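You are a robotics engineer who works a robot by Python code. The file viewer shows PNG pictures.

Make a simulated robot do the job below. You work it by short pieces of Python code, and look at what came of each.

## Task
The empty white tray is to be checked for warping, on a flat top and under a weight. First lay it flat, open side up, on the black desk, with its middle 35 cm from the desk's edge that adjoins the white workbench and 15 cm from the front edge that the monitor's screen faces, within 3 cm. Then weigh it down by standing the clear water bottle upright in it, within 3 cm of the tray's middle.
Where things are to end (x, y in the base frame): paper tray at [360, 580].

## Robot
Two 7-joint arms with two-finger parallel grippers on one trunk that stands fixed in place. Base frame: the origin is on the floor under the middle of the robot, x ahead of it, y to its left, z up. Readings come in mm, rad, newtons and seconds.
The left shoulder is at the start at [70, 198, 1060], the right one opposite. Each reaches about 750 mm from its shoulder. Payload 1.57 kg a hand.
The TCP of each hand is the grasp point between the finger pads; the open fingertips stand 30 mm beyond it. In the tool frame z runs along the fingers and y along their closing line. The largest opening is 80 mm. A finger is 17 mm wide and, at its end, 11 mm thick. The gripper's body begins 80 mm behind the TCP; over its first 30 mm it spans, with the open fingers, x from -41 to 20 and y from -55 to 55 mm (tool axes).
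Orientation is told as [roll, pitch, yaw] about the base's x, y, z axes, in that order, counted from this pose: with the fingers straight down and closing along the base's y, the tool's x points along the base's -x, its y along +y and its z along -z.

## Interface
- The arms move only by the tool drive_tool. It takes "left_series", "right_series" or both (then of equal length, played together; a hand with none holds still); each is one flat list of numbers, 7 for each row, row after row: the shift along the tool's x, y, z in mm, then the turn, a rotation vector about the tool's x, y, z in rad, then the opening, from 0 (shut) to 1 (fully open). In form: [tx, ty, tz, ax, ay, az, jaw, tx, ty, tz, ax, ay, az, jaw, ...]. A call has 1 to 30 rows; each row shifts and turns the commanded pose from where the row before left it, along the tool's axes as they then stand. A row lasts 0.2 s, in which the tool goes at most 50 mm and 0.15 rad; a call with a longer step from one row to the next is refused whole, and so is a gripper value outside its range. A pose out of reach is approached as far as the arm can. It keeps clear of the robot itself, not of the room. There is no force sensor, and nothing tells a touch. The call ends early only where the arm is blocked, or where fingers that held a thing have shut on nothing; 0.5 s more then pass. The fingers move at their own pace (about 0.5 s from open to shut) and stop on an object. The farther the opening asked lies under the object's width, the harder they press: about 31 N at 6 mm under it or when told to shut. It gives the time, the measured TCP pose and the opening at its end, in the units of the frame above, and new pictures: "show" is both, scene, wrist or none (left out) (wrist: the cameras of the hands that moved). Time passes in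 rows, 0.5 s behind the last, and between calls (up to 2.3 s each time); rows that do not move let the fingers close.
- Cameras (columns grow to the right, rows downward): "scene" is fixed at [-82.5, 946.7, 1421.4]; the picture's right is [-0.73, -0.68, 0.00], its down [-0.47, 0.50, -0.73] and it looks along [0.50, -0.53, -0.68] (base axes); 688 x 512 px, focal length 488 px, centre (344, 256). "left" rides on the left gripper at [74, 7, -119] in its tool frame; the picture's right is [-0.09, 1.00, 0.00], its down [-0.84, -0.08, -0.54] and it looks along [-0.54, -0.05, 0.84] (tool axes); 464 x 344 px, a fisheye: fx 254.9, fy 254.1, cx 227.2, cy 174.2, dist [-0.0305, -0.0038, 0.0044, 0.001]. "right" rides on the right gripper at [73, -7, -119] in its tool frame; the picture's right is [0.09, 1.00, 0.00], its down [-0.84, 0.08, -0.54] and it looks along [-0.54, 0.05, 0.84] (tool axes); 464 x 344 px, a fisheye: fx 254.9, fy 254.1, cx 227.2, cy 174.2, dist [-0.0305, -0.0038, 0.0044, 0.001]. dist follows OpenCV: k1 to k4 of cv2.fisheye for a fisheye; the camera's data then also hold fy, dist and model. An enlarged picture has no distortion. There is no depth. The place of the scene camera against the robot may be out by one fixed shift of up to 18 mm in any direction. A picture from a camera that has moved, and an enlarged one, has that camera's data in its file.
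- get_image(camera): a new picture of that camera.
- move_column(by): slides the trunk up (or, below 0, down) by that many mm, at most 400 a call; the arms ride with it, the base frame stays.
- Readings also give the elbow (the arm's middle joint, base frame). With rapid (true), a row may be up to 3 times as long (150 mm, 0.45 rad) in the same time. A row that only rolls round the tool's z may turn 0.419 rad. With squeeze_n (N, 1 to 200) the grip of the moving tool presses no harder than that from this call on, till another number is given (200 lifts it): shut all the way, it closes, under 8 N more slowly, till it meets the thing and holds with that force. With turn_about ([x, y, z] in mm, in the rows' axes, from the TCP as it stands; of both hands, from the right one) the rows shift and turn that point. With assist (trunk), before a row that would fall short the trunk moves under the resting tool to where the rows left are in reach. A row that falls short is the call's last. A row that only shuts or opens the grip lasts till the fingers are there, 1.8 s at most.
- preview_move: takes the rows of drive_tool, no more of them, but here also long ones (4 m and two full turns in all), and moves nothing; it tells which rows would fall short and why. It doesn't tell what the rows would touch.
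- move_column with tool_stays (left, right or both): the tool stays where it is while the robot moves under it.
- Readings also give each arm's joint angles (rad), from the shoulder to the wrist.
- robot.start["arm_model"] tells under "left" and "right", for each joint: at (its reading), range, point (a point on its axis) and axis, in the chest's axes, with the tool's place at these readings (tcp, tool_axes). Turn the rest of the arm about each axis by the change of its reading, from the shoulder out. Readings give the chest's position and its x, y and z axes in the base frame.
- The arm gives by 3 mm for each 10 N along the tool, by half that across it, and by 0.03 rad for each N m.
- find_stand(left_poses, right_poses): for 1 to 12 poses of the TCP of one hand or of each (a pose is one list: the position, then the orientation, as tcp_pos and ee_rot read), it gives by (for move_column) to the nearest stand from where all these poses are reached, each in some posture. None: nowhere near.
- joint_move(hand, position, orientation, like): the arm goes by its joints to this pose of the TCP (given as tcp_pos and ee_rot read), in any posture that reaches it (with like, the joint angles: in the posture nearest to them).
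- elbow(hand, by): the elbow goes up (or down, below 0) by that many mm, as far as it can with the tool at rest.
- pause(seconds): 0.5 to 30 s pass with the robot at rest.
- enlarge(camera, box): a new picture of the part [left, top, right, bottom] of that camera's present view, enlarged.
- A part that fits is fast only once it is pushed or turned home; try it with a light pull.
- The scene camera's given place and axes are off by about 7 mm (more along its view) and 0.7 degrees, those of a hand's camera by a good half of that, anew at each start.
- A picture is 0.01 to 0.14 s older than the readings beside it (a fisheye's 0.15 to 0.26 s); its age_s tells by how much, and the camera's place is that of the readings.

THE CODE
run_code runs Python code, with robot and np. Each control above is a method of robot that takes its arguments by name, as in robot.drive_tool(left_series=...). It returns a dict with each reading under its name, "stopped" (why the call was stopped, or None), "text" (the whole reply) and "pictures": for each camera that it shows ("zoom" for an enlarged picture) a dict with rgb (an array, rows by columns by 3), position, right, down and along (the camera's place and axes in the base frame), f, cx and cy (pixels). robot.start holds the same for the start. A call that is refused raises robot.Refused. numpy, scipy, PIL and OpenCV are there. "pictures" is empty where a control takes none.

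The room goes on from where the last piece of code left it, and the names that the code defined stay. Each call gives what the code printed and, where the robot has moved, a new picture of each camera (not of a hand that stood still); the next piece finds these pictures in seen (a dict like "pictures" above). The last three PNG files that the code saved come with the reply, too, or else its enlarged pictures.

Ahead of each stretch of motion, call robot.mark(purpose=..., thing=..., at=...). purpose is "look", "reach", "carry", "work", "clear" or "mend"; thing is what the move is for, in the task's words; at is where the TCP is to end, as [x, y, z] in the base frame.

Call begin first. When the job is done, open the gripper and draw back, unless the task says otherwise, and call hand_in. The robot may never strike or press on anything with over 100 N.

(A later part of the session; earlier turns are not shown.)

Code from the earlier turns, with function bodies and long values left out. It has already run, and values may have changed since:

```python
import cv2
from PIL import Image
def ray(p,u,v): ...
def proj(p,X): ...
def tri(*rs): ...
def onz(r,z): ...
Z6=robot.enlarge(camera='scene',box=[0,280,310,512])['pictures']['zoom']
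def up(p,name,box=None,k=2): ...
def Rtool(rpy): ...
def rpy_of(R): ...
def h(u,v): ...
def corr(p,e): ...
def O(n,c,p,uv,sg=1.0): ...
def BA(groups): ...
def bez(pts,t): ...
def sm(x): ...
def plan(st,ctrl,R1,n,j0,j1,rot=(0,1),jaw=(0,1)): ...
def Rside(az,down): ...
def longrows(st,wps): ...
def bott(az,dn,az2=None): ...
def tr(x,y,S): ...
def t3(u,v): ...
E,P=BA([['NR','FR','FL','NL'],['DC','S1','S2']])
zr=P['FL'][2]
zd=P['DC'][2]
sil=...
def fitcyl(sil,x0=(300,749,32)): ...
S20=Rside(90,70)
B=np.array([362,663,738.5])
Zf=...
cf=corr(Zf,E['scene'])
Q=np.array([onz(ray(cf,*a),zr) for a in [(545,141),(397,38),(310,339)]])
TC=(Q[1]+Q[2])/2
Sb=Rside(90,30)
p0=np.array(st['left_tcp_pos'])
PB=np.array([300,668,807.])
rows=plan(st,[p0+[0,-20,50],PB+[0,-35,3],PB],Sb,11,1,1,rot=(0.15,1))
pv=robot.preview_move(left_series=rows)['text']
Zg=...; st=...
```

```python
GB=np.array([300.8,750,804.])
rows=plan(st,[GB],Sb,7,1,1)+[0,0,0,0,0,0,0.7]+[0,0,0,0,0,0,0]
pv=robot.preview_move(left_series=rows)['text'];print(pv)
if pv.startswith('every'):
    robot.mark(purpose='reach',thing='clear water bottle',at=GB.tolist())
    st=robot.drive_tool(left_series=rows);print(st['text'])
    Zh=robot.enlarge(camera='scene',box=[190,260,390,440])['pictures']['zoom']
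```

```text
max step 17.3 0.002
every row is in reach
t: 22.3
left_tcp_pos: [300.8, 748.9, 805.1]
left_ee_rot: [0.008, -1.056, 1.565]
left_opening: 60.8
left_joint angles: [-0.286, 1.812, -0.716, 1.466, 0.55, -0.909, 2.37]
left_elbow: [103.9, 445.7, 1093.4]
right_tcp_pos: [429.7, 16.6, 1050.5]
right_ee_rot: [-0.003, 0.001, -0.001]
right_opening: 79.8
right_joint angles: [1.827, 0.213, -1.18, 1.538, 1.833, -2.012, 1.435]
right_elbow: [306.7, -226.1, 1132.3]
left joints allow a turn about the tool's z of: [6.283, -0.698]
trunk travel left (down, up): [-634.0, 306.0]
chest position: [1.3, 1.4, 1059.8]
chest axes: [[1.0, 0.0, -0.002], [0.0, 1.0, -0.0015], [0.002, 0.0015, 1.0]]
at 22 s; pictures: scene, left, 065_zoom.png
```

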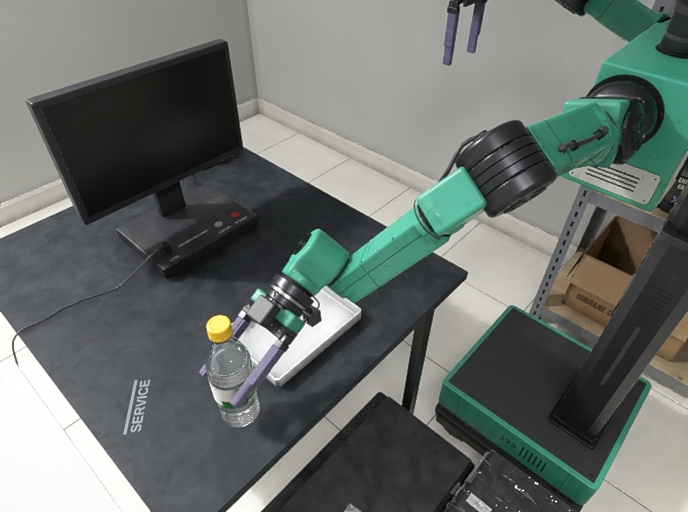

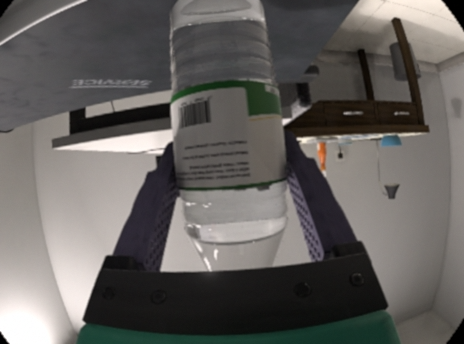

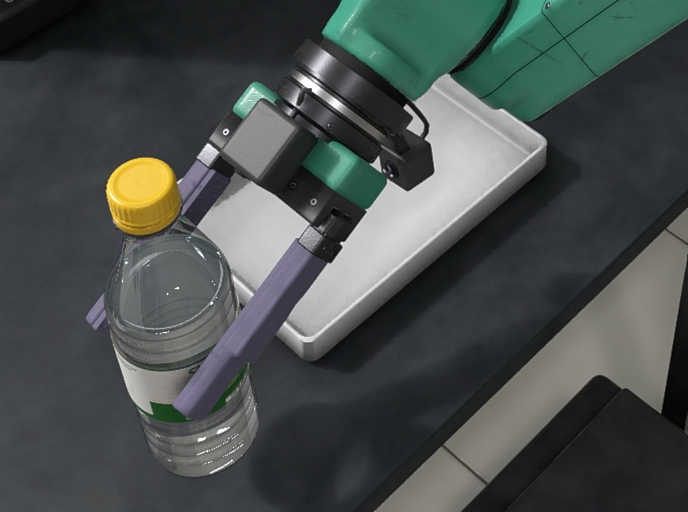

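```python
Lb0=seen['left'];GBm=np.array(st['left_tcp_pos']);RB=Rtool(st['left_ee_rot'])
TB=np.array([358.5,578.5,GBm[2]+3])
robot.mark(purpose='carry',thing='clear water bottle',at=TB.tolist())
rows=plan(st,[GBm+[0,0,35],GBm+[3,-8,46]],RB,6,0,0)
st=robot.drive_tool(left_series=rows);print(st['text'])
Lb1=robot.get_image(camera='left')['pictures']['left']
Image.fromarray(np.hstack([Lb0['rgb'][:280,130:340],Lb1['rgb'][:280,130:340]]).astype(np.uint8)).resize((1260,840),Image.BICUBIC).save('a.png')
```

```text
max step 11.4 0.0
t: 24.5
left_tcp_pos: [302.9, 741.5, 851.6]
left_ee_rot: [0.007, -1.052, 1.564]
left_opening: 60.8
left_joint angles: [-0.199, 2.009, -0.827, 1.611, 0.663, -0.881, 2.389]
left_elbow: [104.5, 431.1, 1141.3]
right_tcp_pos: [429.4, 16.4, 1050.6]
right_ee_rot: [-0.005, 0.001, -0.001]
right_opening: 79.8
right_joint angles: [1.826, 0.216, -1.18, 1.543, 1.833, -2.011, 1.435]
right_elbow: [310.7, -227.1, 1132.3]
left joints allow a turn about the tool's z of: [6.283, -0.698]
trunk travel left (down, up): [-634.0, 306.0]
chest position: [3.1, 2.3, 1059.9]
chest axes: [[1.0, 0.0, -0.0026], [0.0, 1.0, -0.0027], [0.0026, 0.0027, 1.0]]
at 25 s; pictures: scene, left, a.png
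```

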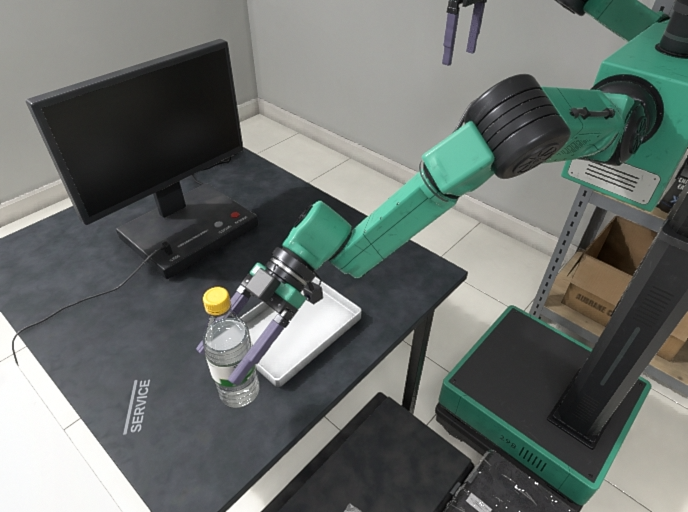

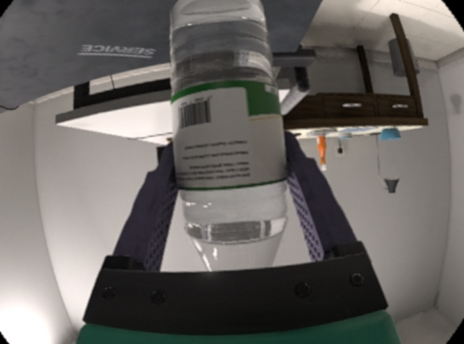

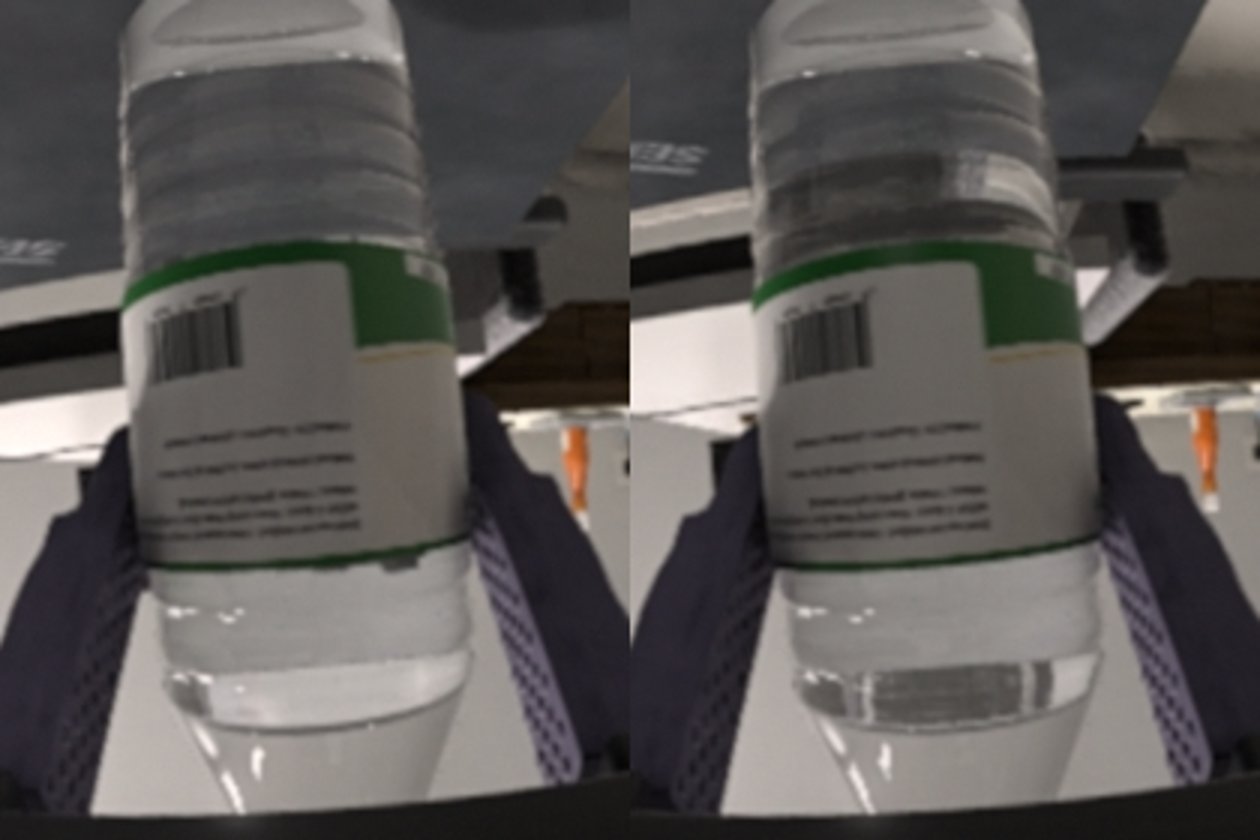

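```python
p0=np.array(st['left_tcp_pos'])
rows=plan(st,[p0+[15,-50,5],TB+[-5,15,45],TB+[0,0,45],TB+[0,0,9]],RB,13,0,0);print(plan.P)
pv=robot.preview_move(left_series=rows)['text'];print(pv)
if pv.startswith('every'):
    robot.mark(purpose='carry',thing='clear water bottle',at=TB.tolist())
    st=robot.drive_tool(left_series=rows);print(st['text'])
    Zi=robot.enlarge(camera='scene',box=[190,220,410,400])['pictures']['zoom']
```

```text
max step 22.1 0.001
[[303.834 738.415 851.891]
 [306.502 729.836 852.545]
 [310.702 716.781 853.235]
 [316.172 700.266 853.748]
 [322.593 681.296 853.961]
 [329.621 660.869 853.766]
 [336.89  639.984 852.994]
 [344.019 619.665 851.304]
 [350.576 601.066 847.902]
 [355.805 586.232 840.765]
 [358.124 579.597 829.26 ]
 [358.482 578.552 820.335]
 [358.5   578.5   817.1  ]]
every row is in reach
t: 27.6
left_tcp_pos: [359.7, 577.4, 816.2]
left_ee_rot: [0.006, -1.052, 1.567]
left_opening: 60.8
left_joint angles: [-0.553, 1.908, -0.246, 1.972, 0.649, -1.452, 2.519]
left_elbow: [134.1, 437.1, 1112.3]
right_tcp_pos: [429.3, 16.2, 1050.6]
right_ee_rot: [-0.003, 0.001, -0.001]
right_opening: 79.8
right_joint angles: [1.827, 0.215, -1.178, 1.541, 1.833, -2.012, 1.436]
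right_elbow: [309.0, -226.4, 1132.4]
left joints allow a turn about the tool's z of: [5.934, -0.698]
trunk travel left (down, up): [-634.0, 306.0]
chest position: [3.3, 1.8, 1059.4]
chest axes: [[1.0, 0.0, -0.0028], [0.0, 1.0, -0.0022], [0.0028, 0.0022, 1.0]]
at 28 s; pictures: scene, left, 072_zoom.png
```

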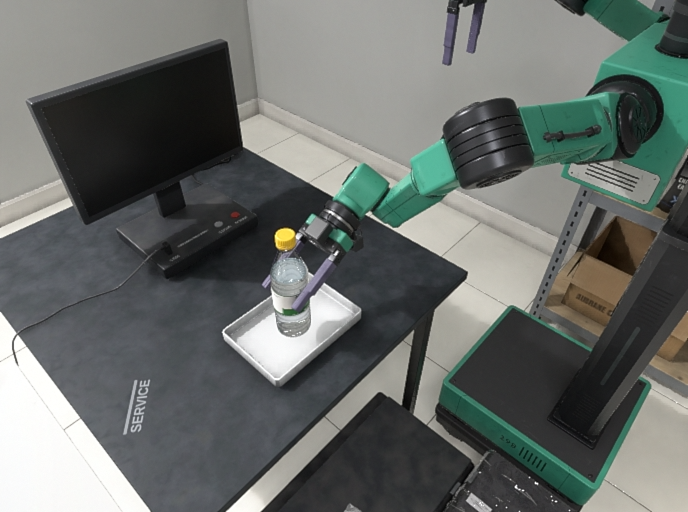

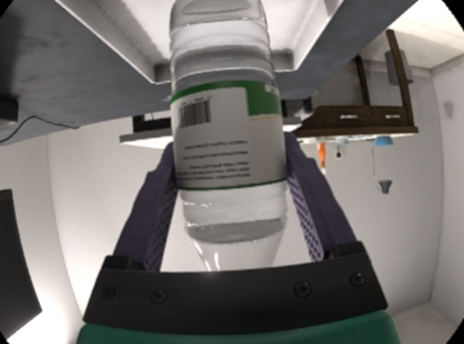

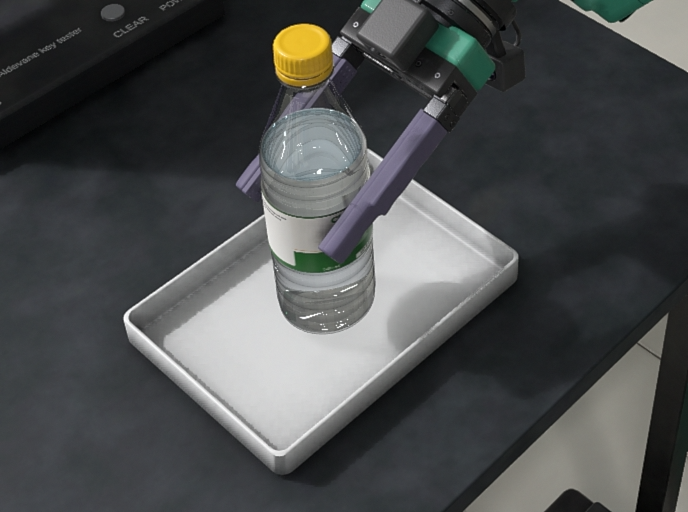

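```python
robot.mark(purpose='carry',thing='clear water bottle',at=[359,578,807.3])
rows=plan(st,[[359,578,807.3]],RB,4,0,0)
st=robot.drive_tool(left_series=rows);print(st['text'])
Lb2=robot.get_image(camera='left')['pictures']['left']
g=lambda p:cv2.cvtColor(p['rgb'][85:190,180:280].astype(np.uint8),cv2.COLOR_RGB2GRAY).astype(np.float32)
print(cv2.phaseCorrelate(g(Lb0),g(Lb1)),cv2.phaseCorrelate(g(Lb1),g(Lb2)))
Zj=robot.enlarge(camera='scene',box=[190,220,410,400])['pictures']['zoom']
```

```text
max step 3.1 0.001
t: 28.7
left_tcp_pos: [358.3, 577.8, 809.1]
left_ee_rot: [0.004, -1.064, 1.567]
left_opening: 60.8
left_joint angles: [-0.63, 1.901, -0.195, 1.953, 0.632, -1.456, 2.539]
left_elbow: [136.8, 434.4, 1104.6]
right_tcp_pos: [429.2, 15.8, 1051.3]
right_ee_rot: [-0.003, 0.001, -0.001]
right_opening: 79.8
right_joint angles: [1.827, 0.213, -1.18, 1.541, 1.833, -2.011, 1.436]
right_elbow: [309.0, -226.4, 1132.4]
left joints allow a turn about the tool's z of: [5.934, -0.524]
trunk travel left (down, up): [-634.0, 306.0]
chest position: [3.2, 2.1, 1060.1]
chest axes: [[1.0, 0.0, -0.0023], [0.0, 1.0, -0.0014], [0.0023, 0.0014, 1.0]]
((0.10251983841520484, -0.03946969812417933), 0.8139388907397235) ((-0.24431318906481891, -0.007012009292118648), 0.9414203859258581)
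at 29 s; pictures: scene, left, 076_zoom.png
```

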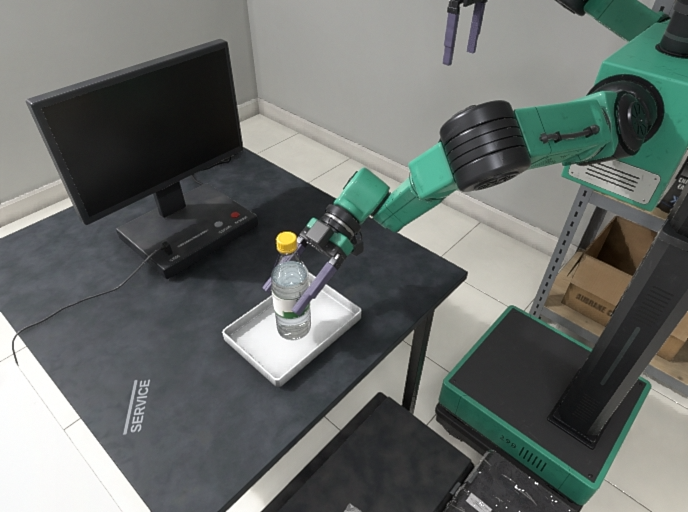

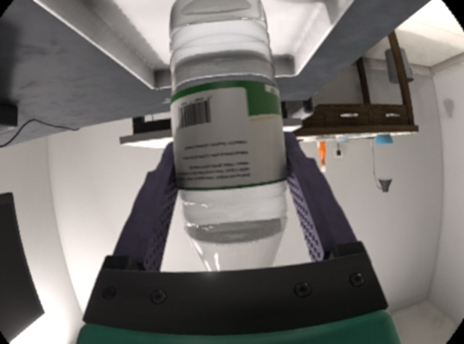

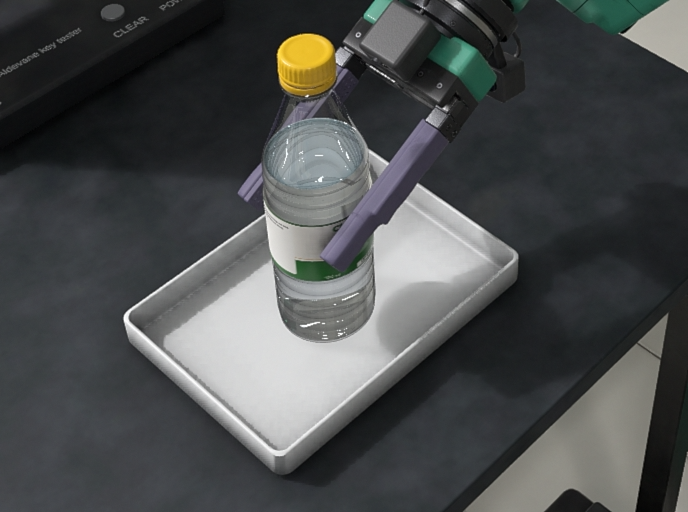

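```python
p0=np.array(st['left_tcp_pos']);Rn=Rtool(st['left_ee_rot']);W=p0-135*Rn[:,2]
rows=[0,0,0,0,0,0,0.8]+[0,0,0,0,0,0,1]+plan(st,[W],Rn,9,1,1)
pv=robot.preview_move(left_series=rows)['text'];print(pv,W)
if pv.startswith('every'):
    robot.mark(purpose='clear',thing='clear water bottle',at=W.tolist())
    st=robot.drive_tool(left_series=rows);print(st['text'])
    Zk=robot.enlarge(camera='scene',box=[190,220,410,400])['pictures']['zoom'];up(Zk,'a.png')
```

```text
max step 22.4 0.0
every row is in reach [358.392 459.769 874.626]
t: 32.1
left_tcp_pos: [358.5, 462.3, 873.3]
left_ee_rot: [0.008, -1.061, 1.566]
left_opening: 79.9
left_joint angles: [-0.597, 2.0, 0.054, 2.313, 0.878, -1.826, 2.634]
left_elbow: [151.6, 428.2, 1132.0]
right_tcp_pos: [429.4, 16.0, 1051.2]
right_ee_rot: [-0.003, 0.001, -0.001]
right_opening: 79.8
right_joint angles: [1.829, 0.209, -1.178, 1.536, 1.833, -2.012, 1.435]
right_elbow: [310.3, -225.4, 1133.0]
left joints allow a turn about the tool's z of: [5.76, -0.524]
trunk travel left (down, up): [-634.0, 306.0]
chest position: [3.0, 1.6, 1059.4]
chest axes: [[1.0, 0.0, -0.0024], [0.0, 1.0, -0.0012], [0.0024, 0.0012, 1.0]]
at 32 s; pictures: scene, left, a.png
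```

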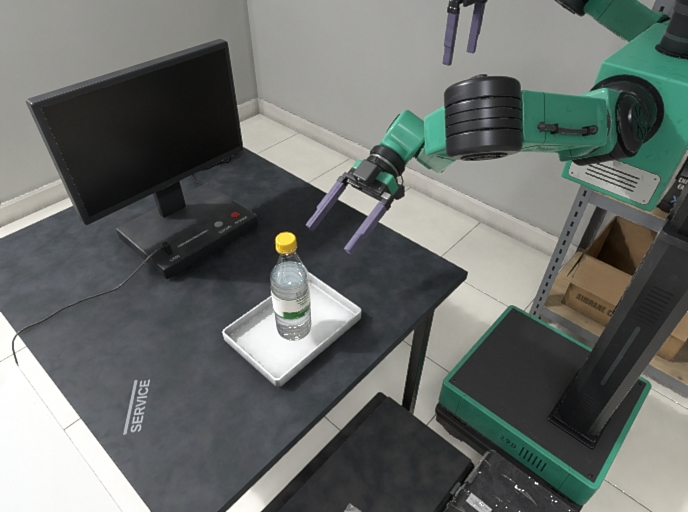

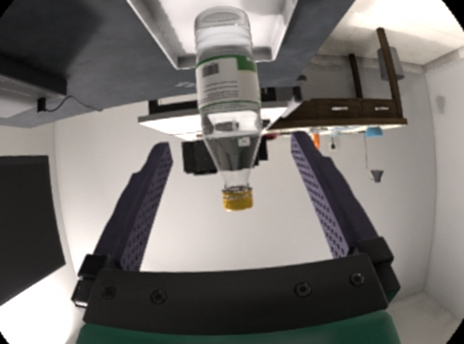

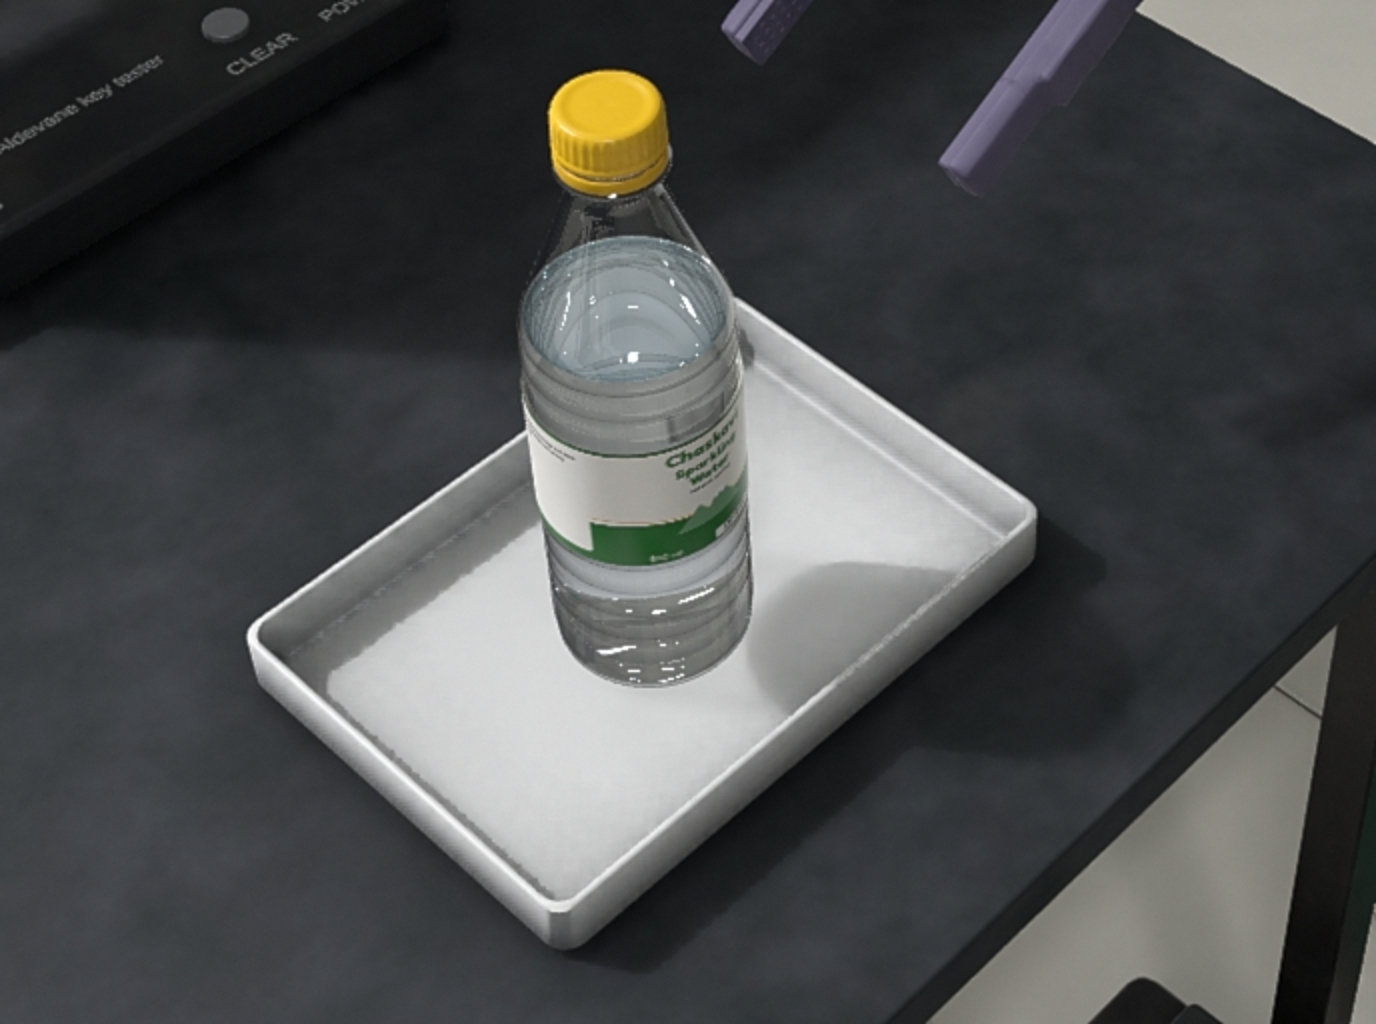

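```python
ck=corr(Zk,E['scene'])
TC=(onz(ray(ck,*h(1033,510)),zr)+onz(ray(ck,*h(252,633)),zr))/2
fe=onz(ray(ck,*h(1140,778)),zd);le=onz(ray(corr(Z6,E['scene']),332,511),zd)
cap=tri(ray(ck,*h(609,130)),ray(corr(seen['left'],E['left']),237.5,200))
print('tray',TC,'front',TC[0]-fe[0],'side',le[1]-TC[1],'cap',cap,'base',onz(ray(ck,*h(655,612)),zd+4))
```

```text
tray [360.44  578.116 722.543] front 153.6860325207776 side 348.66651920212723 cap (array([359.753, 578.908, 908.517]), [0.5, 0.5]) base [359.938 578.629 702.449]
at 32 s; pictures: none, as the robot has not moved
```

Request:
hand_in()

```text
Handed in.
```

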